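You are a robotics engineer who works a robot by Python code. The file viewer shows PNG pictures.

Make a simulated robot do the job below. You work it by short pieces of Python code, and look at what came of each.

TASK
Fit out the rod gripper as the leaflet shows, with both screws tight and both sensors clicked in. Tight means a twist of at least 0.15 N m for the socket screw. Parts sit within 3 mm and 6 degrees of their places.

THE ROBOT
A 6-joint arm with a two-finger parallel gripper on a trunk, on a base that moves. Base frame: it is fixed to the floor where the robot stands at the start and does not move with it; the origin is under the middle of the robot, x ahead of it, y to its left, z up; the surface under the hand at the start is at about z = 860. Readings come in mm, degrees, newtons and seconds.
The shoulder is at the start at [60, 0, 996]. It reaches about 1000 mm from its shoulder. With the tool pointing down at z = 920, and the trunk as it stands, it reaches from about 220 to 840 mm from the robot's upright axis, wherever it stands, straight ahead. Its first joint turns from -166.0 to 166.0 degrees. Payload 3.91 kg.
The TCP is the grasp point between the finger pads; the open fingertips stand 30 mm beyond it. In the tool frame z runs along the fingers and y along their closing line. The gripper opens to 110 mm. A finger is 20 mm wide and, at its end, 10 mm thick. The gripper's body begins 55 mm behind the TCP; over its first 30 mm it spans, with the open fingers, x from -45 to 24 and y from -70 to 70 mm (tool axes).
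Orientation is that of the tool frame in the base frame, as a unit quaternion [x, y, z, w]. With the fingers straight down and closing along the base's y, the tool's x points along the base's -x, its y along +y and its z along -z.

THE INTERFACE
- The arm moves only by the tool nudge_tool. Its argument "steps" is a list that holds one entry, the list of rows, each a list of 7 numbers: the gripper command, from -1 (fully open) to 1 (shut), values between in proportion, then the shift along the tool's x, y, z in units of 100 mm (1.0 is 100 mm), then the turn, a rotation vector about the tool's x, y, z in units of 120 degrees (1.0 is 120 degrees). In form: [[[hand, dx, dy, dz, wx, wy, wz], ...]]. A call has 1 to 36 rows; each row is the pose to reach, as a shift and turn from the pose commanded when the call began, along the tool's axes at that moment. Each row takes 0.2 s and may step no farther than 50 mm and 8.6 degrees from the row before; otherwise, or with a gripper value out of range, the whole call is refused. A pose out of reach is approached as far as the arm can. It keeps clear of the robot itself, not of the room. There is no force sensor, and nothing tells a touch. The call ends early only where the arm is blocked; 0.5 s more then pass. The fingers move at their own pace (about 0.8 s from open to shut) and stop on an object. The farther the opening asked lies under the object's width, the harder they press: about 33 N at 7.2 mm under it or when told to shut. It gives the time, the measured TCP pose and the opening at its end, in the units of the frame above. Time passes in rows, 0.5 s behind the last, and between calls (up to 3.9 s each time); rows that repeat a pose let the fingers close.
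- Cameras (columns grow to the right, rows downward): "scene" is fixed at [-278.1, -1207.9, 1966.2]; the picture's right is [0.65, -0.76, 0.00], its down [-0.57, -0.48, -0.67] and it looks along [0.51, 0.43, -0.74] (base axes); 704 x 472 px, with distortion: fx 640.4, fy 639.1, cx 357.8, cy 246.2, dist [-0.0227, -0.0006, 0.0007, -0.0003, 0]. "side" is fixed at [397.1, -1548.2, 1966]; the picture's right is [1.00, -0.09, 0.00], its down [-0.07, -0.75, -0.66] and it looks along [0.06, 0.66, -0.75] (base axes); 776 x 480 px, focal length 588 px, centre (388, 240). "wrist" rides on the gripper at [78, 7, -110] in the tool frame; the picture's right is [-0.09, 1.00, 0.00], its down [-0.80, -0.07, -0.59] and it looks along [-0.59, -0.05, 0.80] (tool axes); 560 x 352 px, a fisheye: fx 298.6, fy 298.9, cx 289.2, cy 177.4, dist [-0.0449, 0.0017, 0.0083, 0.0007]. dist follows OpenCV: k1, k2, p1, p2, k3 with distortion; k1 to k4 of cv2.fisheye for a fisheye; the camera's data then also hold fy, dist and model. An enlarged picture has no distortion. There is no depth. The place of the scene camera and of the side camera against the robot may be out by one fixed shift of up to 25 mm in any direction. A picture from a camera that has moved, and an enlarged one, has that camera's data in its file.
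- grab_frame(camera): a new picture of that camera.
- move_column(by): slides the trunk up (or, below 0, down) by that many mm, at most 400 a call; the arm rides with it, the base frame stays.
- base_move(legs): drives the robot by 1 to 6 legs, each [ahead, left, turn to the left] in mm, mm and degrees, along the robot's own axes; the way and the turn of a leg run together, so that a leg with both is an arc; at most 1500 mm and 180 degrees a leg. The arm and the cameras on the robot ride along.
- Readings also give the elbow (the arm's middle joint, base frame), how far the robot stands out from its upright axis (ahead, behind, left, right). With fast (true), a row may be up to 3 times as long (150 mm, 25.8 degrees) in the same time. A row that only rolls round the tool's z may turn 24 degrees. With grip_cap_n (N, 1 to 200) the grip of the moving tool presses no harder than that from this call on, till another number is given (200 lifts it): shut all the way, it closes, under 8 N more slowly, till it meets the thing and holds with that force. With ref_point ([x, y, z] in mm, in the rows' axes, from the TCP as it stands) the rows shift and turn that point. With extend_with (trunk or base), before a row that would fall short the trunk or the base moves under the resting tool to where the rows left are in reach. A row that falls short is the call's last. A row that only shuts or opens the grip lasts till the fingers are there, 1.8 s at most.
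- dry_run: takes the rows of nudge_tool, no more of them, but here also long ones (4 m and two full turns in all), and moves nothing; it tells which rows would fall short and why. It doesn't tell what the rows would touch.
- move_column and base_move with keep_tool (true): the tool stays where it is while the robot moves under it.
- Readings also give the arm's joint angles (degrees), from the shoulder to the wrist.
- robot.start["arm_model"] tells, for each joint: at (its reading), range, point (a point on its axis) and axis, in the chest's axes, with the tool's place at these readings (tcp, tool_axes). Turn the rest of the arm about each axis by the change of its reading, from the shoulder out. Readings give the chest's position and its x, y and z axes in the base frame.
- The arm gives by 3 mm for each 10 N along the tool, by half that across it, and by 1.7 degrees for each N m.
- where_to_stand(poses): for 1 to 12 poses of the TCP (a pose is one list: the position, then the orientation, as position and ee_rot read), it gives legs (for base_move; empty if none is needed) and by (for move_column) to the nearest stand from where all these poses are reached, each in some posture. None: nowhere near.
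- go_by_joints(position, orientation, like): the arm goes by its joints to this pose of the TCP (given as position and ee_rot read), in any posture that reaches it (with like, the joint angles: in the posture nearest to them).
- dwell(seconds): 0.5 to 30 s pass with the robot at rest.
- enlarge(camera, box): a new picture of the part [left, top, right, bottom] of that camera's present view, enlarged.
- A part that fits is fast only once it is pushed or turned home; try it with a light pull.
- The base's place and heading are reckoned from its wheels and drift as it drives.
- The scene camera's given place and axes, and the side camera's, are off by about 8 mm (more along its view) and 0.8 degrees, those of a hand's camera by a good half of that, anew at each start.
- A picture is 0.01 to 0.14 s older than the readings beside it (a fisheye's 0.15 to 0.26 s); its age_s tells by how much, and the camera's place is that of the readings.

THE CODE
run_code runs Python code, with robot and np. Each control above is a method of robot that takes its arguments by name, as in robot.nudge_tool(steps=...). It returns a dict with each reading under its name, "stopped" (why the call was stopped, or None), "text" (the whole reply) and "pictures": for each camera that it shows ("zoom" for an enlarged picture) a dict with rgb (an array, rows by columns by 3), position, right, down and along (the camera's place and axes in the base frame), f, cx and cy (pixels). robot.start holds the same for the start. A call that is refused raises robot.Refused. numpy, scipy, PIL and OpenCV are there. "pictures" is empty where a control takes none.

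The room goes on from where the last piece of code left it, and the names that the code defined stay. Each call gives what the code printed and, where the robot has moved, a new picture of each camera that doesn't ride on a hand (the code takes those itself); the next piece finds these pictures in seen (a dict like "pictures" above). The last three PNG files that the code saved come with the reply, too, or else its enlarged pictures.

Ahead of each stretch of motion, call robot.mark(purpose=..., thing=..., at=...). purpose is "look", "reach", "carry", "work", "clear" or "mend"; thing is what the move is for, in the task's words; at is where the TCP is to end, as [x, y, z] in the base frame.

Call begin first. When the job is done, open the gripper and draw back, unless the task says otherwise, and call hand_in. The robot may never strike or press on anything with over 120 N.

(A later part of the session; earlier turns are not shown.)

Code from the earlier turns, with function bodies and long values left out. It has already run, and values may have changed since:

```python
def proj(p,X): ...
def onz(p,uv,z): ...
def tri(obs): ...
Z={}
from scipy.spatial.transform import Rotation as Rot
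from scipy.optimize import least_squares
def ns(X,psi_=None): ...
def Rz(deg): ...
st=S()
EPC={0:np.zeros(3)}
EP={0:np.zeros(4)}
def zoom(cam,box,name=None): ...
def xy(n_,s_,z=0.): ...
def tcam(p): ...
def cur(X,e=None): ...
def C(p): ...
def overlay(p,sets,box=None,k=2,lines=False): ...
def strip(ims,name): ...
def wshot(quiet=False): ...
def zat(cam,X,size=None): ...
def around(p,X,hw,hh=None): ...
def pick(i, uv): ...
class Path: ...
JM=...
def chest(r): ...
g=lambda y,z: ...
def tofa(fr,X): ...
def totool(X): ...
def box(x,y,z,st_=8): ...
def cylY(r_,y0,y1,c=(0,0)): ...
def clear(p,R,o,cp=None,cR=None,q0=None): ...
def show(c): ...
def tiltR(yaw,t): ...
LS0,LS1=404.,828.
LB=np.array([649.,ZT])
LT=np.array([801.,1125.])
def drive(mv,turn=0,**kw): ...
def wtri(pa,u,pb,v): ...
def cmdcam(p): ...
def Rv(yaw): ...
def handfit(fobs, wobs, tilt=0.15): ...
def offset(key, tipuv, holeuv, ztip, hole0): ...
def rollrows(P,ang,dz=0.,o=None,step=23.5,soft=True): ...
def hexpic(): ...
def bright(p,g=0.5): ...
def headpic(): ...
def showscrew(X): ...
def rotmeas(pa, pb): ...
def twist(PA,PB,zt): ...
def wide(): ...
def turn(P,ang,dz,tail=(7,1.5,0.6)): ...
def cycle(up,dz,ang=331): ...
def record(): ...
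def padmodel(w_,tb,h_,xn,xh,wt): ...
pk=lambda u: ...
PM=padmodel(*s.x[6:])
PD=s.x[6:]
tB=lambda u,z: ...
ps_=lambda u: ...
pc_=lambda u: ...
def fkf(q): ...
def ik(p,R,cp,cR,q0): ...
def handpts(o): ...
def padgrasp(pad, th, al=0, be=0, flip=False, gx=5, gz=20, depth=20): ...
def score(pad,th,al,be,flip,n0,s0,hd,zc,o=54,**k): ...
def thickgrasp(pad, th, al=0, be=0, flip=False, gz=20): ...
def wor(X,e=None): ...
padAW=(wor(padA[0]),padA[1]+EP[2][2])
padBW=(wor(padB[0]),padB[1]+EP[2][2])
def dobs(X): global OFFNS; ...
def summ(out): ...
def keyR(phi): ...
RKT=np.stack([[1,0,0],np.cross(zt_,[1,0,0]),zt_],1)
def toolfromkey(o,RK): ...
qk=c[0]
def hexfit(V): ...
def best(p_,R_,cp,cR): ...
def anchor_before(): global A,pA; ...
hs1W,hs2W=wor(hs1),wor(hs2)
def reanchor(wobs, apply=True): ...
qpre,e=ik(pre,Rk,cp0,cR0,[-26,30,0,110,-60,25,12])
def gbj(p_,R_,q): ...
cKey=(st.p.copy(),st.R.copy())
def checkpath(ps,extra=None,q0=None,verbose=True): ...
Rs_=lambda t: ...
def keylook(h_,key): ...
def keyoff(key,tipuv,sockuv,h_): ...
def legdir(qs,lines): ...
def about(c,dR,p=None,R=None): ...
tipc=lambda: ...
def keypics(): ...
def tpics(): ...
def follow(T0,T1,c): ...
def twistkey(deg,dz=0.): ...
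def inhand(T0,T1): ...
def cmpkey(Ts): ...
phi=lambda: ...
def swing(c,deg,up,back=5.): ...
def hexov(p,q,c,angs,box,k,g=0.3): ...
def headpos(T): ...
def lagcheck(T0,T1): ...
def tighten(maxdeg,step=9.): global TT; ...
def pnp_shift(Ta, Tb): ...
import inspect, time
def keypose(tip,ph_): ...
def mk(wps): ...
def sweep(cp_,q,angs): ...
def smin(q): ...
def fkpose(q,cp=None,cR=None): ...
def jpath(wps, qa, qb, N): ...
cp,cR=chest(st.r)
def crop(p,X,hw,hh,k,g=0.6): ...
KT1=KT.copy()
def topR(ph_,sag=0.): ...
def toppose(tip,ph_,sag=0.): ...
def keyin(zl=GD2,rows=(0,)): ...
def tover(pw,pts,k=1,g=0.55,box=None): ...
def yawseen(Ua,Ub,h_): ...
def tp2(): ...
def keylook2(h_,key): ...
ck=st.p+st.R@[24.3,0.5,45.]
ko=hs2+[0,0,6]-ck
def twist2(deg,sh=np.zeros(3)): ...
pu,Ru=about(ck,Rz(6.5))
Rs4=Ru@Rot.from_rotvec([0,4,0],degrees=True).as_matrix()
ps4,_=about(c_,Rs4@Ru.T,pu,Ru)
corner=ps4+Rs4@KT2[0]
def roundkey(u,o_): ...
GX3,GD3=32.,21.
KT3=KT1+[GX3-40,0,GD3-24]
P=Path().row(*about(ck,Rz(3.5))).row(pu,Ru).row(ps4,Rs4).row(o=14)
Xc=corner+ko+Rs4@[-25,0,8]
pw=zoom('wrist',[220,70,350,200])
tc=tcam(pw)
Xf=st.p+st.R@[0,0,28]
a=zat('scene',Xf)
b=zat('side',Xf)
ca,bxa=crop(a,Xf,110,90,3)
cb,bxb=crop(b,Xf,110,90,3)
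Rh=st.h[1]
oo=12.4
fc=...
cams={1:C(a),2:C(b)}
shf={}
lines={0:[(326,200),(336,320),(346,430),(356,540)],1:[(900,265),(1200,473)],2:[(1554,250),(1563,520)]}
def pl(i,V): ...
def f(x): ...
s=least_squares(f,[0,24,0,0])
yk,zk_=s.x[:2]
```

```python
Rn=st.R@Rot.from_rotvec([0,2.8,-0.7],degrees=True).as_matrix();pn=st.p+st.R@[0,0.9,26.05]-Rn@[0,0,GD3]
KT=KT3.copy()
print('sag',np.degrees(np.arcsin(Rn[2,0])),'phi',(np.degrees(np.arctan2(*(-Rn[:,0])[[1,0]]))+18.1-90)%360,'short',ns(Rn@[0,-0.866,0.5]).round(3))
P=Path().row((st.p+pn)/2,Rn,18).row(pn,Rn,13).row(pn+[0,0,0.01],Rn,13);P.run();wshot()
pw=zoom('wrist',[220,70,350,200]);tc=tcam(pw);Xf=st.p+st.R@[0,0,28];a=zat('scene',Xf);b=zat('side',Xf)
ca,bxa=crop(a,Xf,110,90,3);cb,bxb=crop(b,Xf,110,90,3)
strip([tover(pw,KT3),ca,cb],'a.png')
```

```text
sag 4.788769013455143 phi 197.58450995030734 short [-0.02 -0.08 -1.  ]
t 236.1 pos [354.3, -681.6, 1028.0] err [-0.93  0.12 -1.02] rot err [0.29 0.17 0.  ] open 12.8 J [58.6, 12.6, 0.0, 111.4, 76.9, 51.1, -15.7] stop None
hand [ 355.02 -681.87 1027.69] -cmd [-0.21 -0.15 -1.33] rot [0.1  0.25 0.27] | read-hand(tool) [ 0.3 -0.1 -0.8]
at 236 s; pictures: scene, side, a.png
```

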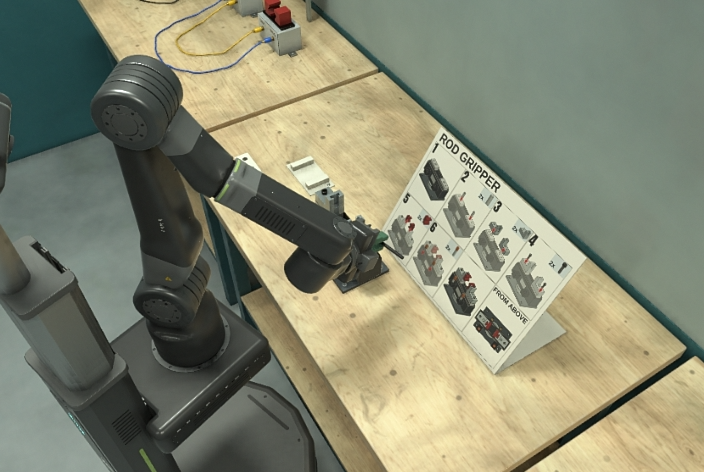

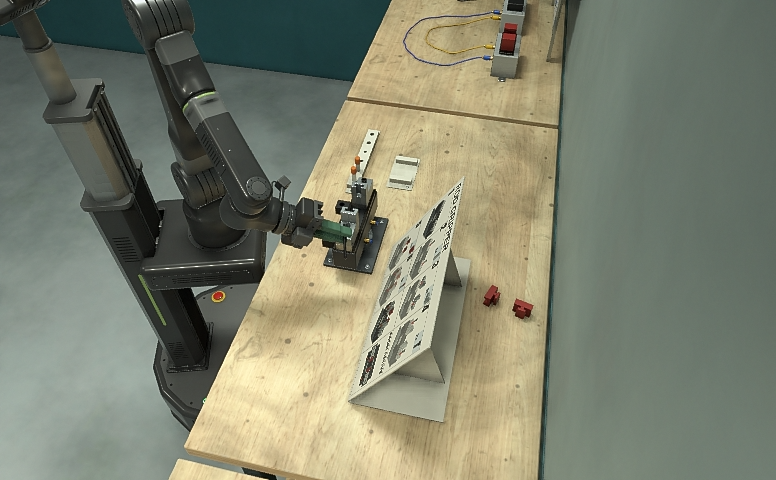

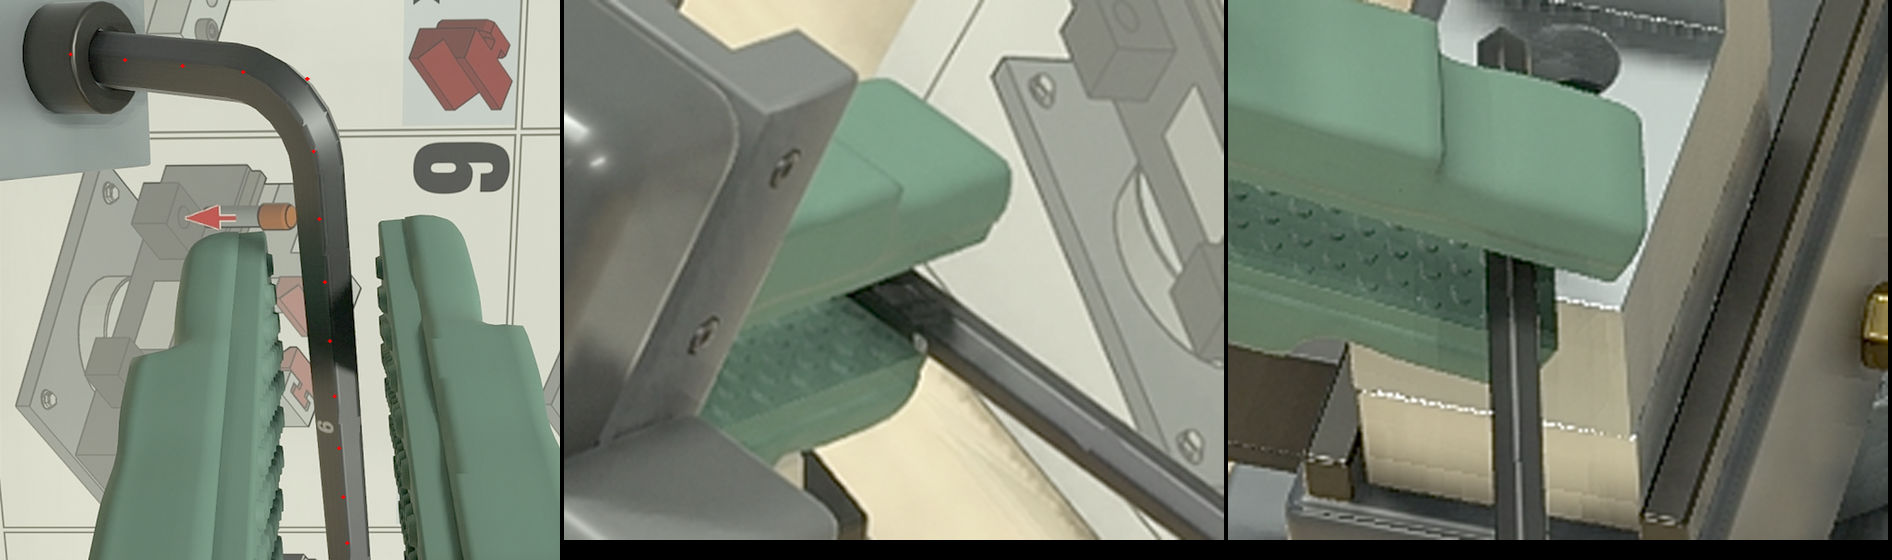

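```python
robot.mark(purpose='carry',thing='hex key back to its stand',at=[float(v) for v in cKey[0]])
P=Path().row(o=0).row()
c_=st.p+st.R@(KT3[-1]+2*np.array([0,0.866,-0.5]));Rup=keyR(195.2)@RKT;rv=Rot.from_matrix(Rup@st.R.T).as_rotvec();print(np.degrees(rv))
p00,R00_=st.p.copy(),st.R.copy()
for u,z_ in ((0.5,0),(0.95,0.2),(1,1.2),(1,3),(1,5.5),(1,8.5),(1,10),(1,10.05)):
    p_,R_=about(c_,Rot.from_rotvec(rv*u).as_matrix(),p00,R00_);P.row(p_+[0,0,z_],R_)
P.run();wshot()
pw=zoom('wrist',[210,55,360,205]);Xf=st.p+st.R@[0,0,28];a=zat('scene',Xf);b=zat('side',Xf)
ca,bxa=crop(a,Xf,110,90,3);cb,bxb=crop(b,Xf,110,90,3)
strip([tover(pw,KT3),ca,cb],'a.png')
```

```text
[-4.78  0.36 -2.37]
t 239.4 pos [354.1, -678.0, 1041.8] err [-0.   -0.46 -0.15] rot err [ 0.26  0.26 -0.13] open 5.7 J [56.2, 8.5, 0.0, 112.8, 76.9, 45.3, -15.5] stop None
hand [ 356.2  -679.1  1042.01] -cmd [ 2.09 -1.56  0.06] rot [0.06 0.12 0.04] | read-hand(tool) [ 1.  -1.3 -1.8]
at 239 s; pictures: scene, side, a.png
```

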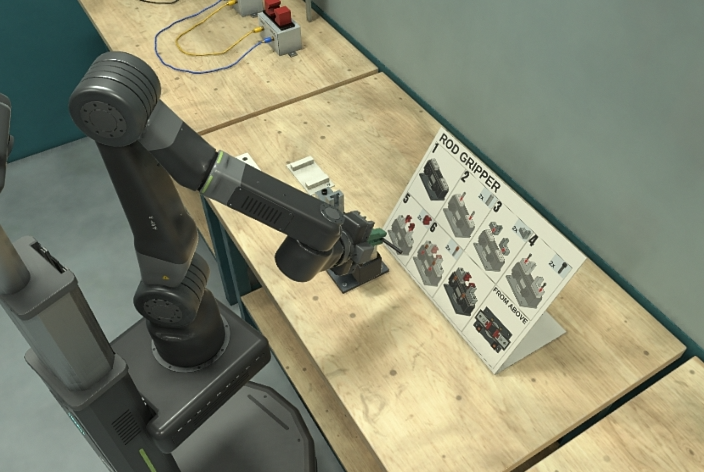

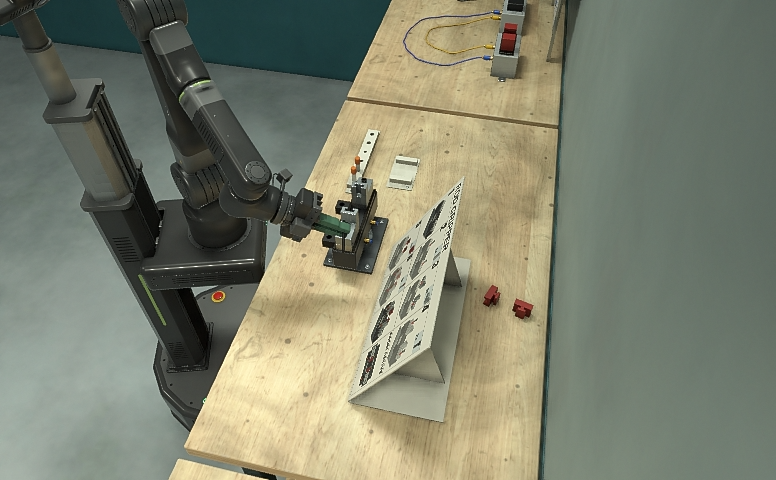

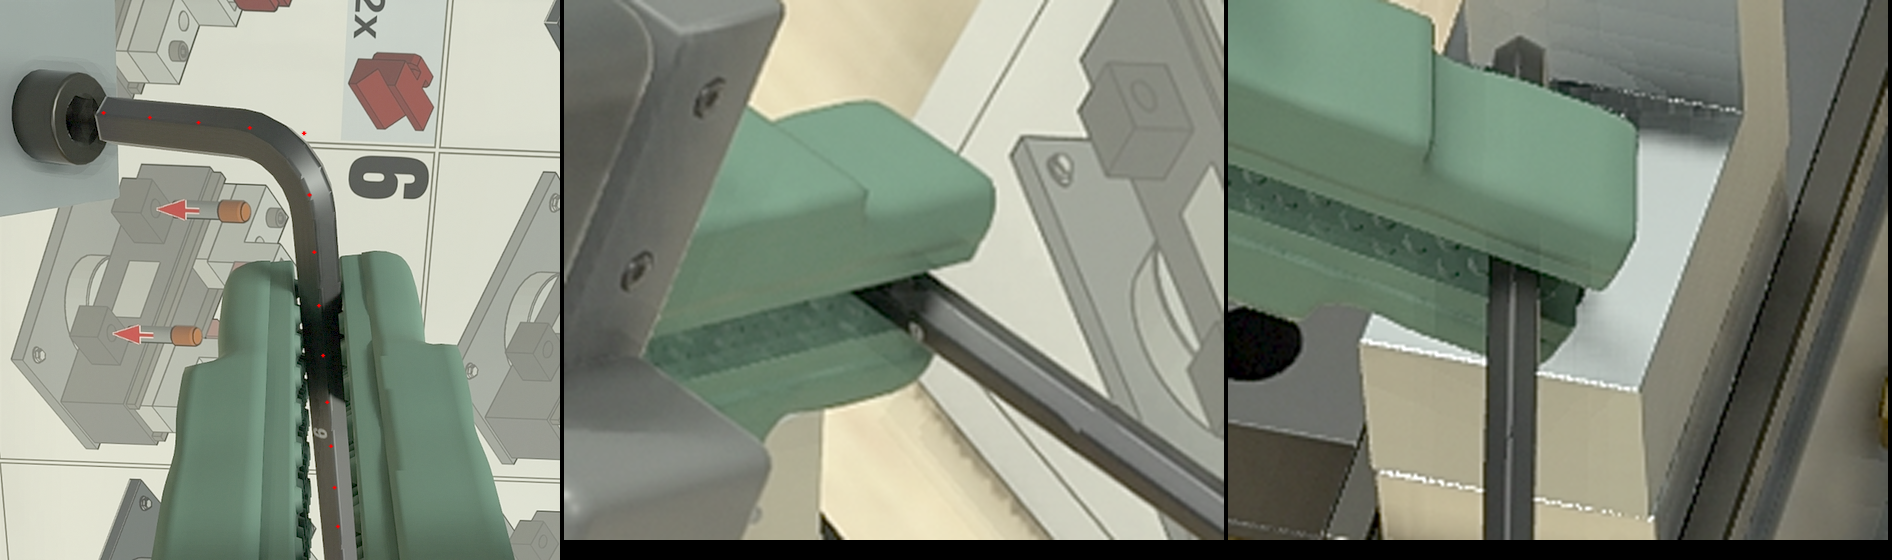

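```python
RKs=cKey[1];pK=cKey[0]+RKs@[40-GX3,0,24-GD3]+xy(6,-6,0)
print(qk,qpre)
qb,e,out=clear(pK,RKs,15,q0=qk);print(qb,e,summ(out))
qa,_=ik(st.p,st.R,cp,cR,st.r['joint angles']);pH=pK+[0,0,22];qb,_=ik(pH,RKs,cp,cR,qb)
wps=[(st.p+[0,0,22],st.R,0)]
for u,uu,zz in ((0.12,0.06,1088),(0.35,0.3,1105),(0.6,0.62,1090),(0.82,0.9,1020),(0.96,1.0,960)):
    q=qa+(qb-qa)*u;p_,R_=fkpose(q);p_=st.p+(pH-st.p)*uu;p_[2]=zz;wps.append((p_,R_,0))
wps.append((pH,RKs,0))
P=Path().to(wps,v=32,wdeg=8.0);ps=P.done();print(len(ps));rr_=checkpath(ps,extra=KT)
```

```text
[  11.58   27.72    0.    125.92 -136.4     4.75   52.16] [-29.83  30.38   0.   109.82 -51.3   28.43   1.57]
[-25.67  35.69   0.   111.73 -64.23  22.29  12.42] 0.0011073319417737428 {'fore': (306, 140, 95, 'sen'), 'body': (247, 53, 7, 'sen'), 'cam': (210, 109, 53, 'sen'), 'neck': (269, 113, 53, 'sen'), 'fing': (250, 2, 14, 'blk2')}
27
[ 547.  534. 1058.] [ 56.   6. 112.  74.  46. -11.] e 0.0 dq 4 held jawR 27 150 457
[ 547.  532. 1072.] [ 54.   5. 109.  66.  47.  -5.] e 0.0 dq 8 held postR 37 154 454
[ 548.  523. 1082.] [ 50.   4. 106.  57.  50.   1.] e 0.0 dq 9 held postR 33 155 449
[ 550.  511. 1088.] [ 46.   3. 104.  49.  52.   6.] e 0.0 dq 8 held postR 29 153 443
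[ 552.  498. 1093.] [ 41.   3. 102.  42.  54.   7.] e 0.0 dq 6 held postR 27 151 438
[ 554.  480. 1097.] [ 36.   2. 101.  36.  55.  10.] e 0.0 dq 6 held postR 28 149 432
[ 556.  461. 1101.] [ 31.   2. 100.  30.  57.  12.] e 0.0 dq 6 held postR 31 146 426
[ 559.  440. 1104.] [25.  3. 99. 24. 59. 14.] e 0.0 dq 6 held postR 35 143 421
[ 561.  420. 1105.] [20.  3. 97. 19. 61. 15.] e 0.0 dq 6 held postR 43 139 417
[ 564.  399. 1105.] [14.  4. 97. 14. 61. 15.] e 0.0 dq 5 held postL 48 136 412
[ 567.  378. 1103.] [ 9.  5. 97. 10. 61. 15.] e 0.0 dq 5 held postL 39 133 409
[ 570.  355. 1101.] [ 4.  6. 96.  6. 61. 15.] e 0.0 dq 5 held postL 35 136 405
[ 572.  332. 1098.] [-1.  7. 96.  2. 62. 14.] e 0.0 dq 5 held postL 33 145 403
[ 575.  310. 1094.] [-6.  9. 95. -2. 62. 13.] e 0.0 dq 5 held postL 35 159 401
[ 578.  288. 1089.] [-10.  11.  95.  -6.  63.  12.] e 0.0 dq 4 held postL 44 176 400
[ 581.  266. 1082.] [-14.  12.  95.  -9.  61.  10.] e 0.0 dq 4 held jawL 55 180 400
[ 584.  242. 1069.] [-17.  15.  96. -12.  59.   8.] e 0.0 dq 4 held jawL 51 181 401
[ 587.  220. 1054.] [-20.  17.  96. -16.  56.   6.] e 0.0 dq 3 held jawL 58 185 402
[ 589.  199. 1038.] [-23.  19.  97. -19.  53.   4.] e 0.0 dq 4 held jawL 72 191 404
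[ 591.  182. 1022.] [-25.  22.  98. -23.  51.   2.] e 0.0 dq 4 held body 88 198 408
[ 593.  167. 1006.] [-27.  24. 100. -27.  47.  -1.] e 0.0 dq 4 fing blk2 96 235 419
[595. 152. 990.] [-28.  26. 101. -31.  42.  -3.] e 0.0 dq 4 fing blk2 80 246 417
[596. 143. 971.] [-29.  28. 103. -37.  37.  -4.] e 0.0 dq 5 fing blk2 63 253 416
[596. 141. 947.] [-28.  30. 107. -45.  31.  -2.] e 0.0 dq 8 fing blk2 40 253 416
[596. 141. 927.] [-27.  32. 109. -52.  27.   2.] e 0.0 dq 8 fing blk2 23 252 416
[596. 141. 920.] [-27.  33. 110. -55.  25.   4.] e 0.0 dq 3 fing blk2 18 252 416
[596. 141. 919.] [-27.  33. 110. -56.  25.   4.] e 0.0 dq 0 fing blk2 18 252 416
at 239 s; pictures: none, as the robot has not moved
```

```python
pK=pK+xy(3,0,0);wps[-1]=(pK+[0,0,22],RKs,0);wps[-2]=(wps[-2][0]+xy(3,0,0),wps[-2][1],0)
P=Path().to(wps,v=32,wdeg=8.0);P.run();wshot()
Xk=st.p+st.R@KT[4]-[0,0,8];pw=zoom('wrist',[130,10,430,310]);a=zat('scene',Xk);b=zat('side',Xk)
tgt_=pK+KT@RKs.T
strip([overlay(pw,[tgt_],k=1),overlay(a,[tgt_,st.p+KT@st.R.T],around(a,Xk,160,130),2),overlay(b,[tgt_,st.p+KT@st.R.T],around(b,Xk,160,130),2)],'a.png')
```

```text
t 246.0 pos [525.7, -320.9, 919.4] err [-0.27 -0.48 -0.02] rot err [ 0.09 -0.22 -0.08] open 5.7 J [-26.4, 33.1, 0.0, 110.3, -56.3, 24.4, 4.6] stop None
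hand [ 526.38 -320.29  917.37] -cmd [ 0.4   0.12 -2.04] rot [ 0.05 -0.04  0.01] | read-hand(tool) [ 0.8 -0.6 -2. ]
at 246 s; pictures: scene, side, a.png
```

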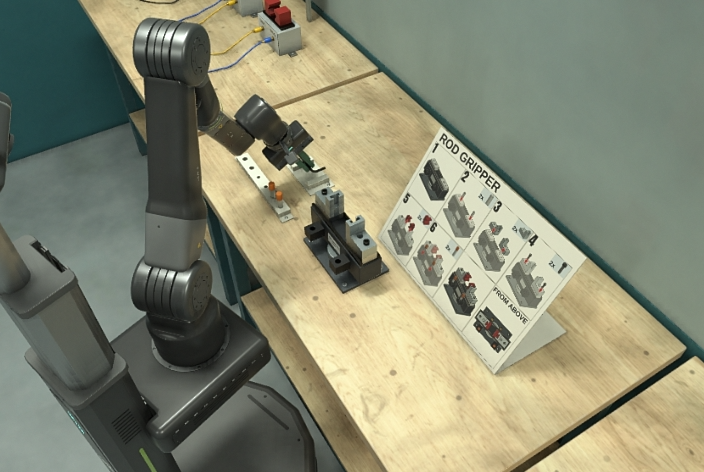

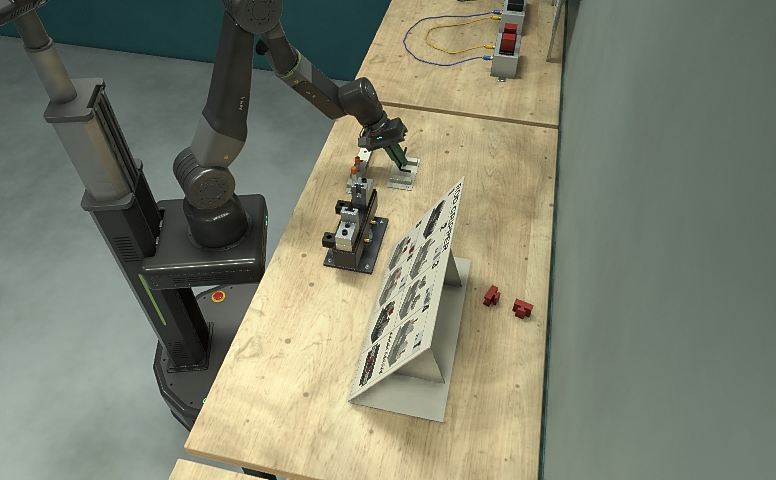

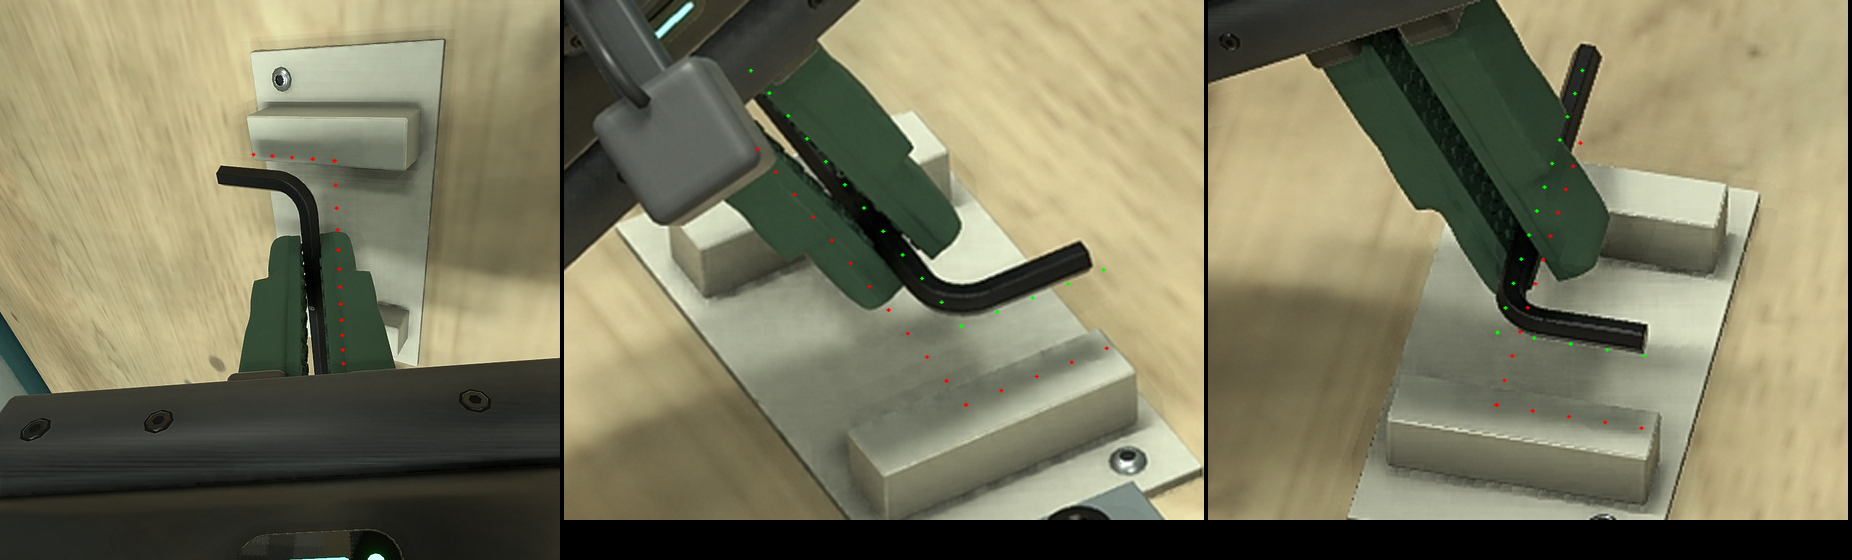

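```python
st.bx=[[0,0,560,560],around(a,Xk,160,130),around(b,Xk,160,130)];st.ks=[1,2,2]
tp_,rs_=tri([(C(a),pick(1,(1087,253))),(C(b),pick(2,(1645,338)))]);print(rs_,'tip true-cmd',ns(tp_-(st.p+st.R@KT[-1])).round(1),'world0',ns(wor(tp_)).round(1))
for nm,u1,u2 in (('blk2 near-right top',(885,474),(1388,418)),('blk2 far-right top',(1136,373),(1651,451)),('blk2 far-left',(1099,331),(1660,413))):
    X_,rs_=tri([(C(a),pick(1,u1)),(C(b),pick(2,u2))]);print(nm,ns(X_).round(1),rs_)
print('tip cur',ns(tp_).round(1))
```

```text
[array([0.1, 0.5]), array([ 0.3, -0.3])] tip true-cmd [-0.8 -5.4  0.6] world0 [648.8 178.4 899.6]
blk2 near-right top [586.5 180.7 877.1] [array([-0., -0.]), array([0.1, 0.2])]
blk2 far-right top [646.6 179.1 876.5] [array([-0.7, -2.4]), array([-0.5,  2.4])]
blk2 far-left [646.  164.9 876.3] [array([-0.2, -0.5]), array([0. , 0.6])]
tip cur [642.6 167.8 901.4]
at 246 s; pictures: none, as the robot has not moved
```

```python
p1=st.p+xy(0,5.7,-21.2)
print(summ(clear(p1+xy(-0.8,-5.4,0.6),RKs,12,q0=st.r['joint angles'])[2]))
P=Path().to([(st.p+xy(0,5,-10),RKs,0),(p1,RKs,0)],v=9);P.run()
robot.mark(purpose='clear',thing='hex key',at=[float(v) for v in p1-RKs[:,2]*30+[0,0,60]])
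P=Path().row(o=11).row(o=11.5).to([(p1-RKs[:,2]*14,RKs,12),(p1-RKs[:,2]*30+[0,0,60],RKs,30)],v=25);P.run();wshot()
Xk=xy(610,135,880);a=zat('scene',Xk);b=zat('side',Xk);strip([bright(a,0.8),bright(b,0.8)],'a.png')
```

```text
{'fore': (304, 141, 95, 'sen'), 'body': (246, 55, 10, 'sen'), 'cam': (209, 111, 56, 'sen'), 'neck': (268, 114, 55, 'sen'), 'fing': (249, 4, 14, 'blk2')}
t 247.3 pos [522.6, -325.3, 896.9] err [-1.6   0.53 -1.32] rot err [ 0.09 -0.22 -0.08] open 5.7 J [-24.7, 35.3, 0.0, 112.3, -65.3, 21.6, 12.7] stop None
t 249.9 pos [509.6, -320.3, 984.7] err [-0.43  1.    0.44] rot err [0.17 0.05 0.11] open 32.5 J [-29.3, 24.5, 0.0, 107.3, -40.5, 33.8, -11.1] stop None
hand [ 511.06 -319.85  983.45] -cmd [ 1.03  1.46 -0.81] rot [0.04 0.11 0.18] | read-hand(tool) [ 0.9  0.5 -1.7]
at 250 s; pictures: scene, side, a.png
```

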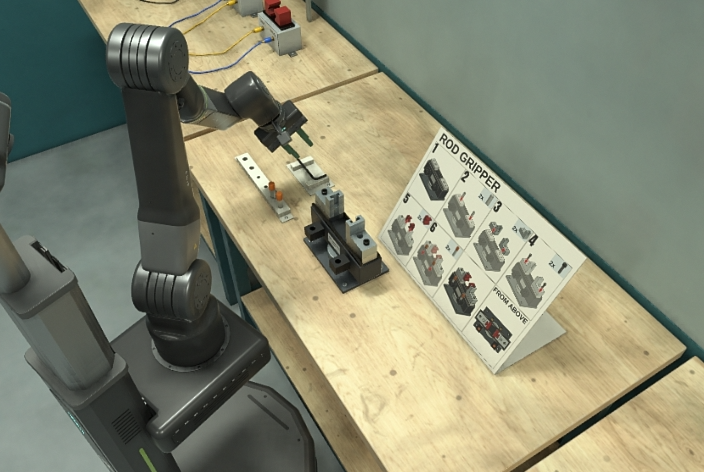

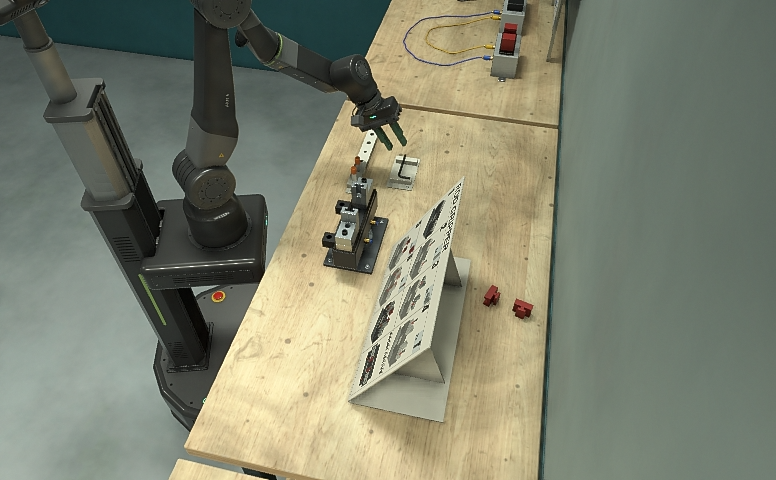

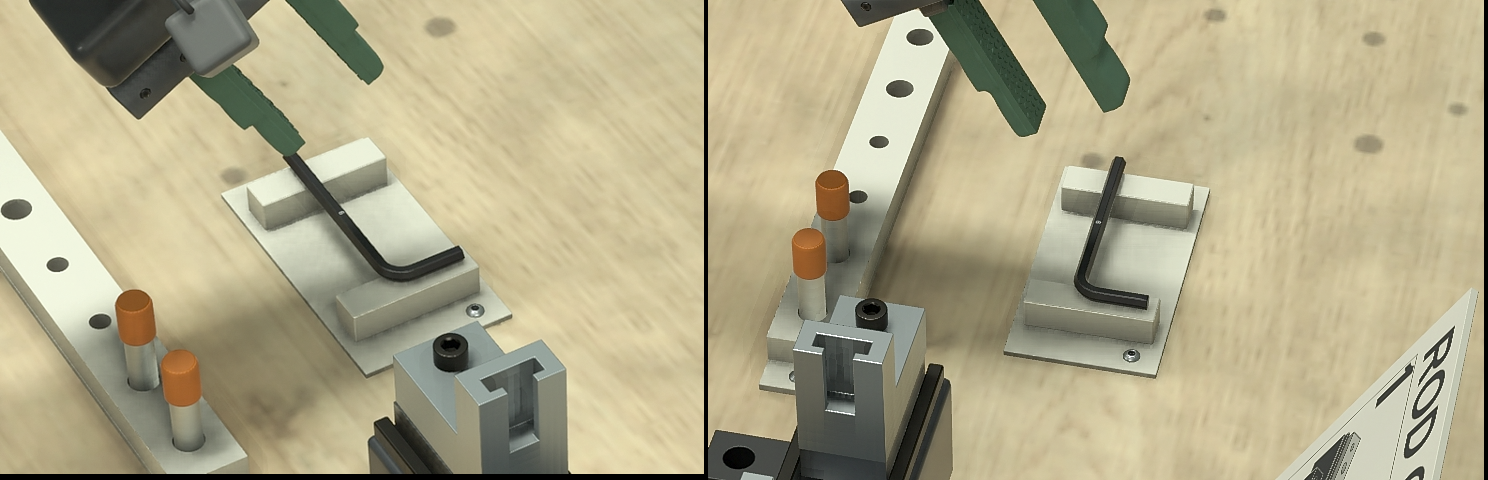

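```python
print(PM if not isinstance(PM,dict) else {k:np.round(v,1).tolist() for k,v in PM.items()});print(PD)
print('JM',{k:np.round(v,1).tolist() for k,v in JM.items()})
print(padAW,padBW,LS0,LS1,LB,LT, EP[st.ep],EPC[st.ep])
def padpts(pad):return pad[0]+np.array(list(PM.values()))@Rz(pad[1]).T
padA=(cur(padAW[0]),padAW[1]);padB=(cur(padBW[0]),padBW[1])
b=zat('side',(padA[0]+padB[0])/2+[0,0,15]);Z['si_pads3']=b
strip([overlay(b,[padpts(padA),padpts(padB)],[160,100,620,380],3)],'a.png')
```

```text
{'VLt': [14.9, 20.0, 29.6], 'BLt': [0.0, 20.0, 29.6], 'TfLt': [-5.9, 8.3, 29.6], 'TbLt': [-10.9, 8.3, 29.6], 'VL0': [14.9, 20.0, 0.0], 'BL0': [0.0, 20.0, 0.0], 'TfL0': [-5.9, 8.3, 0.0], 'TbL0': [-10.9, 8.3, 0.0], 'VRt': [14.9, -20.0, 29.6], 'BRt': [0.0, -20.0, 29.6], 'TfRt': [-5.9, -8.3, 29.6], 'TbRt': [-10.9, -8.3, 29.6], 'VR0': [14.9, -20.0, 0.0], 'BR0': [0.0, -20.0, 0.0], 'TfR0': [-5.9, -8.3, 0.0], 'TbR0': [-10.9, -8.3, 0.0]}
[39.92 14.91 29.62  5.93 10.88 16.58]
JM {'a': [-38.1, 17.8, 0.0], 'b': [-38.1, -17.8, 0.0], 's': [-24.1, 0.0, 0.0], 'p': [0, 0, 0], 'f': [10.4, -17.8, 0.0], 'g': [10.4, 17.8, 0.0], 'a0': [-38.1, 17.8, -23.5], 'b0': [-38.1, -17.8, -23.5], 'c0': [28.1, -17.8, -23.5], 'd0': [28.1, 17.8, -23.5], 'ct': [28.1, -17.8, 30.4], 'dt': [28.1, 17.8, 30.4], 'et': [10.4, 17.8, 30.4], 'ft': [10.4, -17.8, 30.4]}
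(array([ 702.75, -781.03,  859.14]), np.float64(141.46270295962714)) (array([ 758.04, -822.63,  859.14]), np.float64(57.11084537663085)) 404.0 828.0 [649.  858.8] [ 801. 1125.] [  2.51 -11.92  -0.06  -1.89] [ 420. -515.    0.]
at 250 s; pictures: a.png
```

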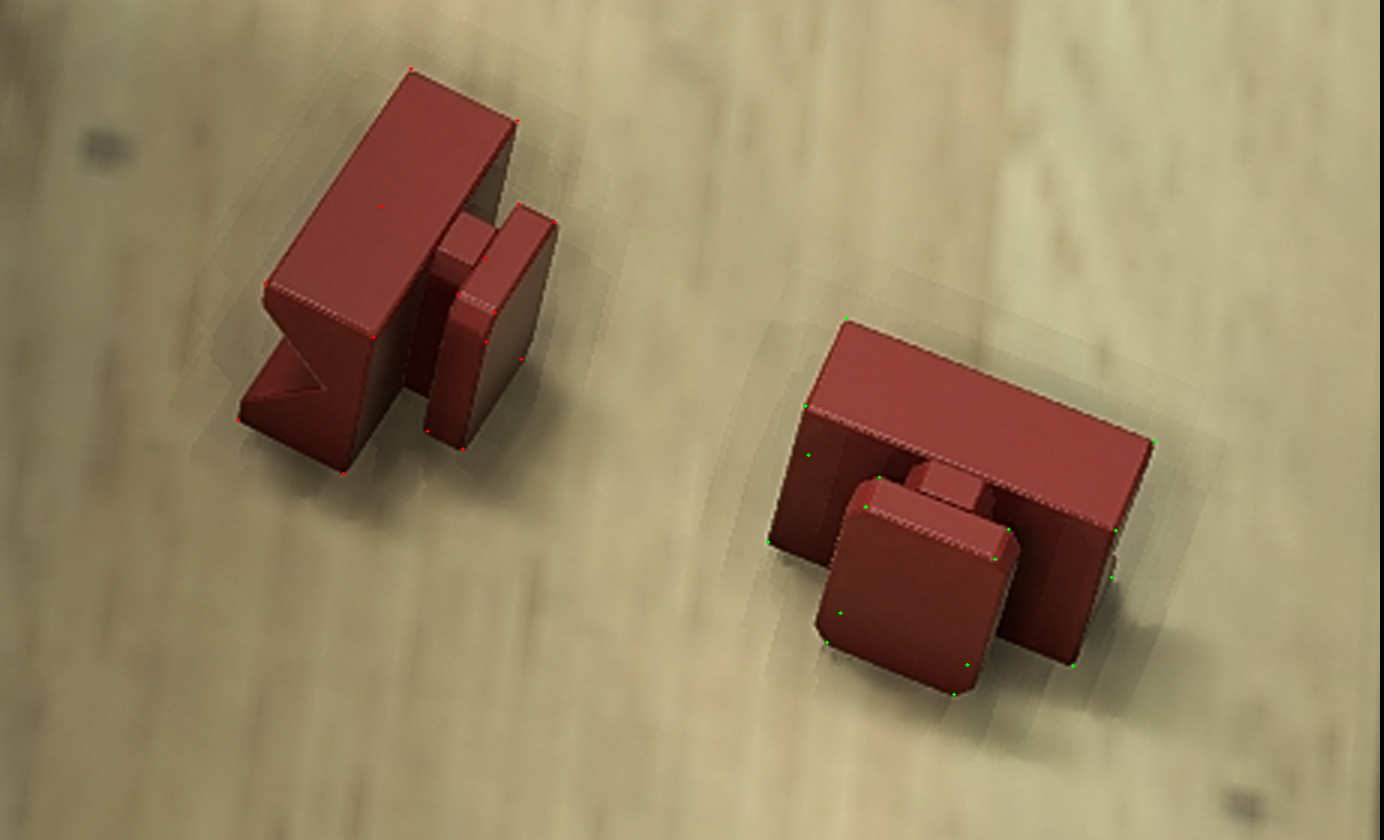

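```python
cp,cR=chest(st.r)
def mc(out,tab=True):
    return min(min(v['leaf'],v['wall'],v['fix'],v['table']+(25 if k=='fing' else 0)) for k,v in out.items())
def gB(th,al,be=0,flip=True,off=20,gx=6,gz=22,depth=18):
    p_,R_=padgrasp(padB,th,al,be,flip,gx,gz,depth);y=R_[:,1]*np.sign(-ns(R_[:,1])[0]);return p_+y*off,R_
def solve(p_,R_,o_,cp_):
    best=None
    d=p_-cp_;j1=-np.degrees(np.arctan2(d[1],d[0]))
    for j7 in(-120,0,120):
        q,e,out=clear(p_,R_,o_,cp_,cR,[j1,65,0,40,-20,50,j7])
        if e<0.5 and (best is None or mc(out)>mc(best[2])):best=(q,e,out)
    return best
t0=time.time();res_=[]
for s_ in (200,240,280):
  for z_ in (995,1060):
    cp_=xy(126,s_,z_)
    for th in (25,35,45):
      for al in (6,12):
        for flip in (True,False):
            r_=solve(*gB(th,al,0,flip),90,cp_)
            if r_:res_.append((mc(r_[2]),s_,z_,th,al,flip,np.delete(r_[0],2).round(0),{k:(round(v['leaf']),round(v['wall']),round(v['table'])) for k,v in r_[2].items()}))
res_.sort(key=lambda t:-t[0])
for t in res_[:14]:print(round(t[0]),*t[1:])
print(time.time()-t0)
```

```text
20 280 995 35 12 True [ 24.  87.   2. -35.  89. -94.] {'fore': (27, 35, 113), 'body': (70, 20, 66), 'cam': (120, 72, 148), 'neck': (109, 42, 105), 'fing': (62, 23, 6)}
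20 280 995 35 12 False [ 24.  87.   2. -35.  89.  86.] {'fore': (27, 35, 113), 'body': (70, 20, 68), 'cam': (147, 54, 59), 'neck': (109, 42, 105), 'fing': (62, 23, 6)}
20 280 1060 35 12 True [ 24.  89.   6. -35.  83. -90.] {'fore': (25, 38, 124), 'body': (70, 20, 66), 'cam': (120, 72, 148), 'neck': (109, 42, 105), 'fing': (62, 23, 6)}
20 280 1060 35 12 False [ 24.  89.   6. -35.  83.  90.] {'fore': (25, 38, 124), 'body': (70, 20, 68), 'cam': (147, 54, 59), 'neck': (109, 42, 105), 'fing': (62, 23, 6)}
19 240 1060 45 12 True [ 26.  94.   2. -45.  82. -89.] {'fore': (53, 37, 91), 'body': (70, 19, 50), 'cam': (118, 71, 137), 'neck': (114, 41, 86), 'fing': (61, 22, 6)}
19 240 1060 45 12 False [ 26.  94.   2. -45.  82.  91.] {'fore': (53, 37, 91), 'body': (70, 19, 57), 'cam': (150, 54, 32), 'neck': (114, 41, 86), 'fing': (61, 22, 6)}
19 280 995 45 12 True [ 23.  86.   9. -45.  85. -88.] {'fore': (42, 38, 91), 'body': (70, 19, 50), 'cam': (118, 71, 137), 'neck': (114, 41, 86), 'fing': (61, 22, 6)}
19 280 995 45 12 False [ 23.  86.   9. -45.  85.  92.] {'fore': (42, 38, 91), 'body': (70, 19, 57), 'cam': (150, 54, 32), 'neck': (114, 41, 86), 'fing': (61, 22, 6)}
19 280 1060 45 12 True [ 23.  90.  10. -46.  81. -84.] {'fore': (41, 35, 91), 'body': (70, 19, 50), 'cam': (118, 71, 137), 'neck': (114, 41, 86), 'fing': (61, 22, 6)}
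19 280 1060 45 12 False [ 23.  90.  10. -46.  81.  96.] {'fore': (41, 35, 91), 'body': (70, 19, 57), 'cam': (150, 54, 32), 'neck': (114, 41, 86), 'fing': (61, 22, 6)}
6.627845048904419
at 250 s; pictures: none, as the robot has not moved
```

```python
t0=time.time();res_=[]
def solve1(p_,R_,o_,cp_,j7,cR_=None):
    d=p_-cp_;j1=-np.degrees(np.arctan2(d[1],d[0]))
    q,e,out=clear(p_,R_,o_,cp_,cR if cR_ is None else cR_,[j1,65,0,40,-30,70,j7]);return (q,e,out) if e<0.5 else None
for s_ in (260,290,320,350):
  for z_ in (995,1040):
    cp_=xy(127,s_,z_)
    for th in (40,47,54):
      for al in (12,17,22):
        for be in (0,-5):
            r_=solve1(*gB(th,al,be,True,gz=23),88,cp_,-90)
            if r_ and r_[0][3]>14:res_.append((mc(r_[2]),s_,z_,th,al,be,np.delete(r_[0],2).round(0),{k:(round(v['leaf']),round(v['wall']),round(v['table'])) for k,v in r_[2].items() if k in('fore','body','fing')}))
res_.sort(key=lambda t:-t[0])
for t in res_[:24]:print(round(t[0]),*t[1:])
for s_ in (230,260,290,320):
    for th in (30,40,50):
        r_=solve1(*thickgrasp(padA,th,flip=True),44,xy(127,s_,995),-90)
        print('A',s_,th,None if r_ is None else (np.delete(r_[0],2).round(0),{k:(round(v['leaf']),round(v['wall']),round(v['table'])) for k,v in r_[2].items() if k in('fore','body','cam')}))
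print(time.time()-t0)
```

```text
27 260 995 54 22 0 [ 24.  79.  30. -58.  69. -81.] {'fore': (57, 62, 60), 'body': (58, 30, 36), 'fing': (57, 27, 8)}
27 260 1040 54 22 0 [ 24.  82.  31. -59.  67. -78.] {'fore': (58, 60, 60), 'body': (58, 30, 36), 'fing': (57, 27, 8)}
27 290 995 54 22 0 [ 22.  78.  32. -58.  70. -79.] {'fore': (50, 61, 60), 'body': (58, 30, 36), 'fing': (57, 27, 8)}
27 290 1040 54 22 0 [ 22.  81.  32. -59.  68. -76.] {'fore': (52, 60, 61), 'body': (58, 30, 36), 'fing': (57, 27, 8)}
27 320 995 54 22 0 [ 19.  77.  33. -58.  71. -77.] {'fore': (43, 60, 61), 'body': (58, 30, 36), 'fing': (57, 27, 8)}
27 320 1040 54 22 0 [ 20.  81.  33. -59.  69. -74.] {'fore': (45, 59, 61), 'body': (58, 30, 36), 'fing': (57, 27, 8)}
27 350 995 54 22 0 [ 17.  77.  34. -57.  73. -76.] {'fore': (37, 59, 61), 'body': (58, 30, 36), 'fing': (57, 27, 8)}
27 350 1040 54 22 0 [ 17.  81.  34. -58.  71. -73.] {'fore': (39, 58, 61), 'body': (58, 30, 36), 'fing': (57, 27, 8)}
27 260 995 47 22 0 [ 25.  78.  27. -49.  70. -88.] {'fore': (50, 62, 85), 'body': (59, 29, 48), 'fing': (59, 27, 8)}
27 260 1040 47 22 0 [ 25.  81.  28. -50.  67. -85.] {'fore': (52, 61, 85), 'body': (59, 29, 48), 'fing': (59, 27, 8)}
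27 290 995 47 22 0 [ 22.  77.  29. -49.  71. -85.] {'fore': (44, 61, 85), 'body': (59, 29, 48), 'fing': (59, 27, 8)}
27 290 1040 47 22 0 [ 23.  80.  30. -51.  68. -82.] {'fore': (45, 59, 85), 'body': (59, 29, 48), 'fing': (59, 27, 8)}
27 320 995 47 22 0 [ 20.  77.  31. -49.  72. -83.] {'fore': (39, 60, 85), 'body': (59, 29, 48), 'fing': (59, 27, 8)}
27 320 1040 47 22 0 [ 20.  80.  31. -51.  69. -80.] {'fore': (38, 58, 85), 'body': (59, 29, 48), 'fing': (59, 27, 8)}
27 350 995 47 22 0 [ 18.  76.  32. -49.  73. -81.] {'fore': (32, 59, 85), 'body': (59, 29, 48), 'fing': (59, 27, 8)}
27 350 1040 47 22 0 [ 18.  79.  32. -50.  70. -78.] {'fore': (31, 58, 86), 'body': (59, 29, 48), 'fing': (59, 27, 8)}
26 260 995 54 17 -5 [ 24.  80.  29. -58.  70. -75.] {'fore': (57, 58, 58), 'body': (60, 29, 33), 'fing': (58, 27, 1)}
26 260 995 54 22 -5 [ 24.  77.  35. -60.  64. -74.] {'fore': (58, 72, 58), 'body': (54, 36, 33), 'fing': (55, 28, 1)}
26 260 1040 54 17 -5 [ 24.  83.  29. -59.  68. -72.] {'fore': (58, 56, 58), 'body': (60, 29, 33), 'fing': (58, 27, 1)}
26 260 1040 54 22 -5 [ 25.  80.  35. -61.  62. -71.] {'fore': (56, 71, 58), 'body': (54, 36, 33), 'fing': (55, 28, 1)}
26 290 995 54 17 -5 [ 22.  79.  30. -57.  72. -73.] {'fore': (50, 57, 58), 'body': (60, 29, 33), 'fing': (58, 27, 1)}
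26 290 995 54 22 -5 [ 22.  76.  37. -60.  65. -72.] {'fore': (51, 71, 58), 'body': (54, 36, 33), 'fing': (55, 28, 1)}
26 290 1040 54 17 -5 [ 22.  82.  30. -59.  70. -70.] {'fore': (51, 56, 58), 'body': (60, 29, 33), 'fing': (58, 27, 1)}
26 290 1040 54 22 -5 [ 22.  80.  37. -61.  63. -69.] {'fore': (49, 70, 59), 'body': (54, 36, 33), 'fing': (55, 28, 1)}
A 230 30 (array([ 28.,  84.,   5., -30.,  97., -82.]), {'fore': (40, 46, 136), 'body': (41, 46, 82), 'cam': (73, 107, 161)})
A 230 40 (array([ 26.,  87.,   2., -39.,  98., -81.]), {'fore': (59, 37, 107), 'body': (52, 40, 66), 'cam': (77, 97, 150)})
A 230 50 None
A 260 30 (array([ 26.,  81.,  11., -29.,  95., -78.]), {'fore': (34, 49, 149), 'body': (41, 46, 82), 'cam': (73, 107, 161)})
A 260 40 (array([ 24.,  84.,   9., -39.,  97., -77.]), {'fore': (51, 40, 116), 'body': (52, 40, 66), 'cam': (77, 97, 150)})
A 260 50 (array([ 22.,  89.,   5., -48., 100., -77.]), {'fore': (66, 32, 80), 'body': (63, 35, 48), 'cam': (88, 88, 136)})
A 290 30 (array([ 24.,  79.,  15., -29.,  94., -75.]), {'fore': (29, 51, 149), 'body': (41, 46, 82), 'cam': (73, 107, 161)})
A 290 40 (array([ 22.,  82.,  13., -38.,  97., -74.]), {'fore': (43, 42, 117), 'body': (52, 40, 66), 'cam': (77, 97, 150)})
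A 290 50 (array([ 20.,  87.,   9., -48., 100., -74.]), {'fore': (58, 30, 80), 'body': (63, 35, 48), 'cam': (88, 88, 136)})
A 320 30 (array([ 21.,  77.,  18., -29.,  94., -72.]), {'fore': (25, 53, 150), 'body': (41, 46, 82), 'cam': (73, 107, 161)})
A 320 40 (array([ 19.,  81.,  15., -38.,  97., -71.]), {'fore': (35, 40, 117), 'body': (52, 40, 66), 'cam': (77, 97, 150)})
A 320 50 (array([ 18.,  86.,  11., -47., 101., -71.]), {'fore': (49, 29, 81), 'body': (63, 35, 48), 'cam': (88, 88, 136)})
2.4099137783050537
at 250 s; pictures: none, as the robot has not moved
```

```python
ax0=np.array(st.r['robot x, y, heading'][:2]+[0]);print(ns(ax0),ns(cp),st.r['robot x, y, heading'])
def slack(p_,R_,cp_,cR_,q):
    d=(p_-R_[:,2]*200-cp_)*[1,1,0];d/=np.linalg.norm(d);lo=0
    for s_ in range(2,80,2):
        q,e=ik(p_+d*s_,R_,cp_,cR_,q)
        if e>0.4 or q[3]<3:return s_
    return 80
for s_ in (270,300):
  for hd_ in (0,-28):
    cp_=xy(127,s_,995);cR_=Rz(hd_)@cR
    for nm,g_,o_ in [(('A',th,al),thickgrasp(padA,th,al,flip=True),44) for th,al in((28,0),(35,0),(35,5),(35,9))]+[(('B',th,al),gB(th,al,0,True,gz=23),88) for th,al in((38,16),(44,16),(42,20))]:
        d=cR_.T@(g_[0]-cp_);q,e,out=clear(*g_,o_,cp_,cR_,[-np.degrees(np.arctan2(d[1],d[0])),65,0,40,-30,70,-90])
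        print(s_,hd_,nm,np.delete(q,2).round(0),round(e,1),'slack',slack(*g_,cp_,cR_,q),{k:(round(v['leaf']),round(v['wall']),round(v['table'])) for k,v in out.items() if k in('fore','body','fing')})
```

```text
[121.99 424.09   0.  ] [120.78 425.85 996.4 ] [-15.8, -441.0, 0.3]
270 0 ('A', 28, 0) [ 26.  79.  13. -27.  94. -77.] 0.0 slack 12 {'fore': (30, 52, 155), 'body': (39, 47, 84), 'fing': (40, 82, 15)}
270 0 ('A', 35, 0) [ 24.  82.  12. -34.  95. -76.] 0.0 slack 10 {'fore': (39, 45, 133), 'body': (46, 43, 74), 'fing': (41, 79, 14)}
270 0 ('A', 35, 5) [ 24.  78.  20. -34.  89. -78.] 0.0 slack 22 {'fore': (47, 58, 133), 'body': (41, 49, 74), 'fing': (40, 83, 14)}
270 0 ('A', 35, 9) [ 24.  75.  25. -35.  85. -79.] 0.0 slack 30 {'fore': (53, 67, 133), 'body': (36, 55, 74), 'fing': (39, 86, 14)}
270 0 ('B', 38, 16) [ 25.  82.  13. -38.  81. -93.] 0.0 slack 10 {'fore': (32, 47, 116), 'body': (66, 25, 62), 'fing': (62, 26, 7)}
270 0 ('B', 44, 16) [ 24.  82.  17. -45.  79. -89.] 0.0 slack 16 {'fore': (41, 47, 95), 'body': (66, 25, 53), 'fing': (62, 26, 7)}
270 0 ('B', 42, 20) [ 24.  79.  22. -43.  74. -91.] 0.0 slack 24 {'fore': (40, 57, 102), 'body': (62, 27, 56), 'fing': (61, 26, 7)}
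270 -28 ('A', 28, 0) [ -4.  77.  18. -27.  93. -74.] 0.0 slack 20 {'fore': (27, 54, 156), 'body': (39, 47, 84), 'fing': (40, 82, 15)}
270 -28 ('A', 35, 0) [ -6.  79.  16. -33.  95. -73.] 0.0 slack 16 {'fore': (33, 47, 134), 'body': (46, 43, 74), 'fing': (41, 79, 14)}
270 -28 ('A', 35, 5) [ -6.  76.  23. -34.  89. -75.] 0.0 slack 28 {'fore': (42, 57, 133), 'body': (41, 49, 74), 'fing': (40, 83, 14)}
270 -28 ('A', 35, 9) [ -6.  74.  28. -35.  85. -77.] 0.0 slack 38 {'fore': (47, 65, 133), 'body': (36, 55, 74), 'fing': (39, 86, 14)}
270 -28 ('B', 38, 16) [ -5.  80.  18. -38.  80. -90.] 0.0 slack 18 {'fore': (25, 48, 115), 'body': (66, 25, 62), 'fing': (62, 26, 7)}
270 -28 ('B', 44, 16) [ -6.  80.  21. -45.  79. -86.] 0.0 slack 22 {'fore': (34, 46, 95), 'body': (66, 25, 53), 'fing': (62, 26, 7)}
270 -28 ('B', 42, 20) [ -6.  78.  26. -43.  74. -88.] 0.0 slack 30 {'fore': (35, 56, 102), 'body': (62, 27, 56), 'fing': (61, 26, 7)}
300 0 ('A', 28, 0) [ 23.  78.  17. -27.  93. -74.] 0.0 slack 18 {'fore': (26, 54, 156), 'body': (39, 47, 84), 'fing': (40, 82, 15)}
300 0 ('A', 35, 0) [ 22.  80.  15. -33.  95. -73.] 0.0 slack 14 {'fore': (32, 47, 134), 'body': (46, 43, 74), 'fing': (41, 79, 14)}
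300 0 ('A', 35, 5) [ 22.  77.  22. -34.  89. -75.] 0.0 slack 26 {'fore': (41, 57, 133), 'body': (41, 49, 74), 'fing': (40, 83, 14)}
300 0 ('A', 35, 9) [ 22.  74.  27. -35.  85. -77.] 0.0 slack 36 {'fore': (46, 65, 133), 'body': (36, 55, 74), 'fing': (39, 86, 14)}
300 0 ('B', 38, 16) [ 23.  81.  17. -38.  81. -90.] 0.0 slack 16 {'fore': (24, 48, 115), 'body': (66, 25, 62), 'fing': (62, 26, 7)}
300 0 ('B', 44, 16) [ 22.  81.  20. -45.  79. -86.] 0.0 slack 20 {'fore': (33, 46, 95), 'body': (66, 25, 53), 'fing': (62, 26, 7)}
300 0 ('B', 42, 20) [ 22.  78.  25. -43.  74. -88.] 0.0 slack 28 {'fore': (34, 56, 102), 'body': (62, 27, 56), 'fing': (61, 26, 7)}
300 -28 ('A', 28, 0) [ -7.  76.  20. -27.  92. -72.] 0.0 slack 24 {'fore': (24, 56, 156), 'body': (39, 47, 84), 'fing': (40, 82, 15)}
300 -28 ('A', 35, 0) [ -8.  78.  19. -33.  95. -71.] 0.0 slack 20 {'fore': (27, 46, 134), 'body': (46, 43, 74), 'fing': (41, 79, 14)}
300 -28 ('A', 35, 5) [ -8.  75.  25. -34.  89. -73.] 0.0 slack 32 {'fore': (38, 56, 134), 'body': (41, 49, 74), 'fing': (40, 83, 14)}
300 -28 ('A', 35, 9) [ -9.  73.  30. -34.  85. -74.] 0.0 slack 40 {'fore': (40, 64, 133), 'body': (36, 55, 74), 'fing': (39, 86, 14)}
300 -28 ('B', 38, 16) [ -7.  79.  20. -38.  81. -87.] 0.0 slack 22 {'fore': (18, 46, 115), 'body': (66, 25, 62), 'fing': (62, 26, 7)}
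300 -28 ('B', 44, 16) [ -8.  79.  23. -45.  80. -83.] 0.0 slack 24 {'fore': (26, 45, 95), 'body': (66, 25, 53), 'fing': (62, 26, 7)}
300 -28 ('B', 42, 20) [ -8.  77.  27. -43.  75. -86.] 0.0 slack 34 {'fore': (30, 54, 102), 'body': (62, 27, 56), 'fing': (61, 26, 7)}
at 250 s; pictures: none, as the robot has not moved
```

```python
def slotpad(side,dz=0.):
    h_=cur(hs1W if side=='L' else hs2W);yw=-107.8 if side=='L' else 72.2
    return (h_+Rz(yw)@[24.1+29.15,0,0.8+dz],yw)
print(ns(slotpad('L')[0]),ns(slotpad('R')[0]))
for z_ in (930,995,1060):
  cp_=xy(124,297,z_)
  for nm,g_,o_ in [('A L',thickgrasp(slotpad('L',16),35,flip=True),32),('A R',thickgrasp(slotpad('R',16),35,flip=True),32),('B R',padgrasp(slotpad('R'),43,0,0,True,6,23,18),46),('B L',padgrasp(slotpad('L'),43,0,0,True,6,23,18),46)]:
    s=set()
    for q0 in ([0,10,0,100,-30,70,-90],[0,10,0,100,30,70,90],[0,10,0,100,0,40,0],[0,10,0,100,0,70,160],[0,10,0,100,0,70,-160]):
        q,e,out=clear(*g_,o_,cp_,cR,q0);k=tuple(np.delete(q,2).round(-1))
        if e<0.5 and k not in s:s.add(k);print(z_,nm,np.delete(q,2).round(0),'sm',round(smin(q)),{k:(round(v['fix']),v['what']) for k,v in out.items() if k in('fore','body','cam')})
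```

```text
[556.07 376.53 987.8 ] [555.68 443.29 987.94]
930 A L [ 27.  -5. 108.   7.  42. 167.] sm 54 {'fore': (190, 'postL'), 'body': (80, 'postR'), 'cam': (148, 'postL')}
930 A R [ 29.  32.  68.  -7. 114. -12.] sm 139 {'fore': (178, 'postL'), 'body': (80, 'postL'), 'cam': (148, 'postR')}
930 B R [ 12.  15. 105. -46.  72. -65.] sm 108 {'fore': (123, 'jawL'), 'body': (28, 'postL'), 'cam': (111, 'postL')}
930 B L [46. 23. 80. 37. 98. 60.] sm 147 {'fore': (125, 'postR'), 'body': (28, 'postR'), 'cam': (111, 'postR')}
995 A L [ 27.   1. 115.  10.  30. 164.] sm 41 {'fore': (190, 'postL'), 'body': (80, 'postR'), 'cam': (148, 'postL')}
995 A R [ 29.  35.  74.  -6. 105. -11.] sm 138 {'fore': (190, 'postR'), 'body': (80, 'postL'), 'cam': (148, 'postR')}
995 B R [ 13.  21. 111. -49.  64. -56.] sm 96 {'fore': (124, 'postL'), 'body': (28, 'postL'), 'cam': (111, 'postL')}
995 B L [46. 28. 85. 37. 90. 54.] sm 146 {'fore': (126, 'postR'), 'body': (28, 'postR'), 'cam': (111, 'postR')}
1060 A L [ 27.   8. 120.  17.  18. 156.] sm 27 {'fore': (190, 'postL'), 'body': (80, 'postR'), 'cam': (148, 'postL')}
1060 A R [ 29.  39.  79.  -6.  96. -10.] sm 135 {'fore': (190, 'postR'), 'body': (80, 'postL'), 'cam': (148, 'postR')}
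1060 B R [ 13.  28. 116. -55.  56. -45.] sm 82 {'fore': (125, 'postL'), 'body': (28, 'postL'), 'cam': (111, 'postL')}
1060 B L [46. 34. 89. 37. 83. 48.] sm 143 {'fore': (126, 'postR'), 'body': (28, 'postR'), 'cam': (111, 'postR')}
at 250 s; pictures: none, as the robot has not moved
```

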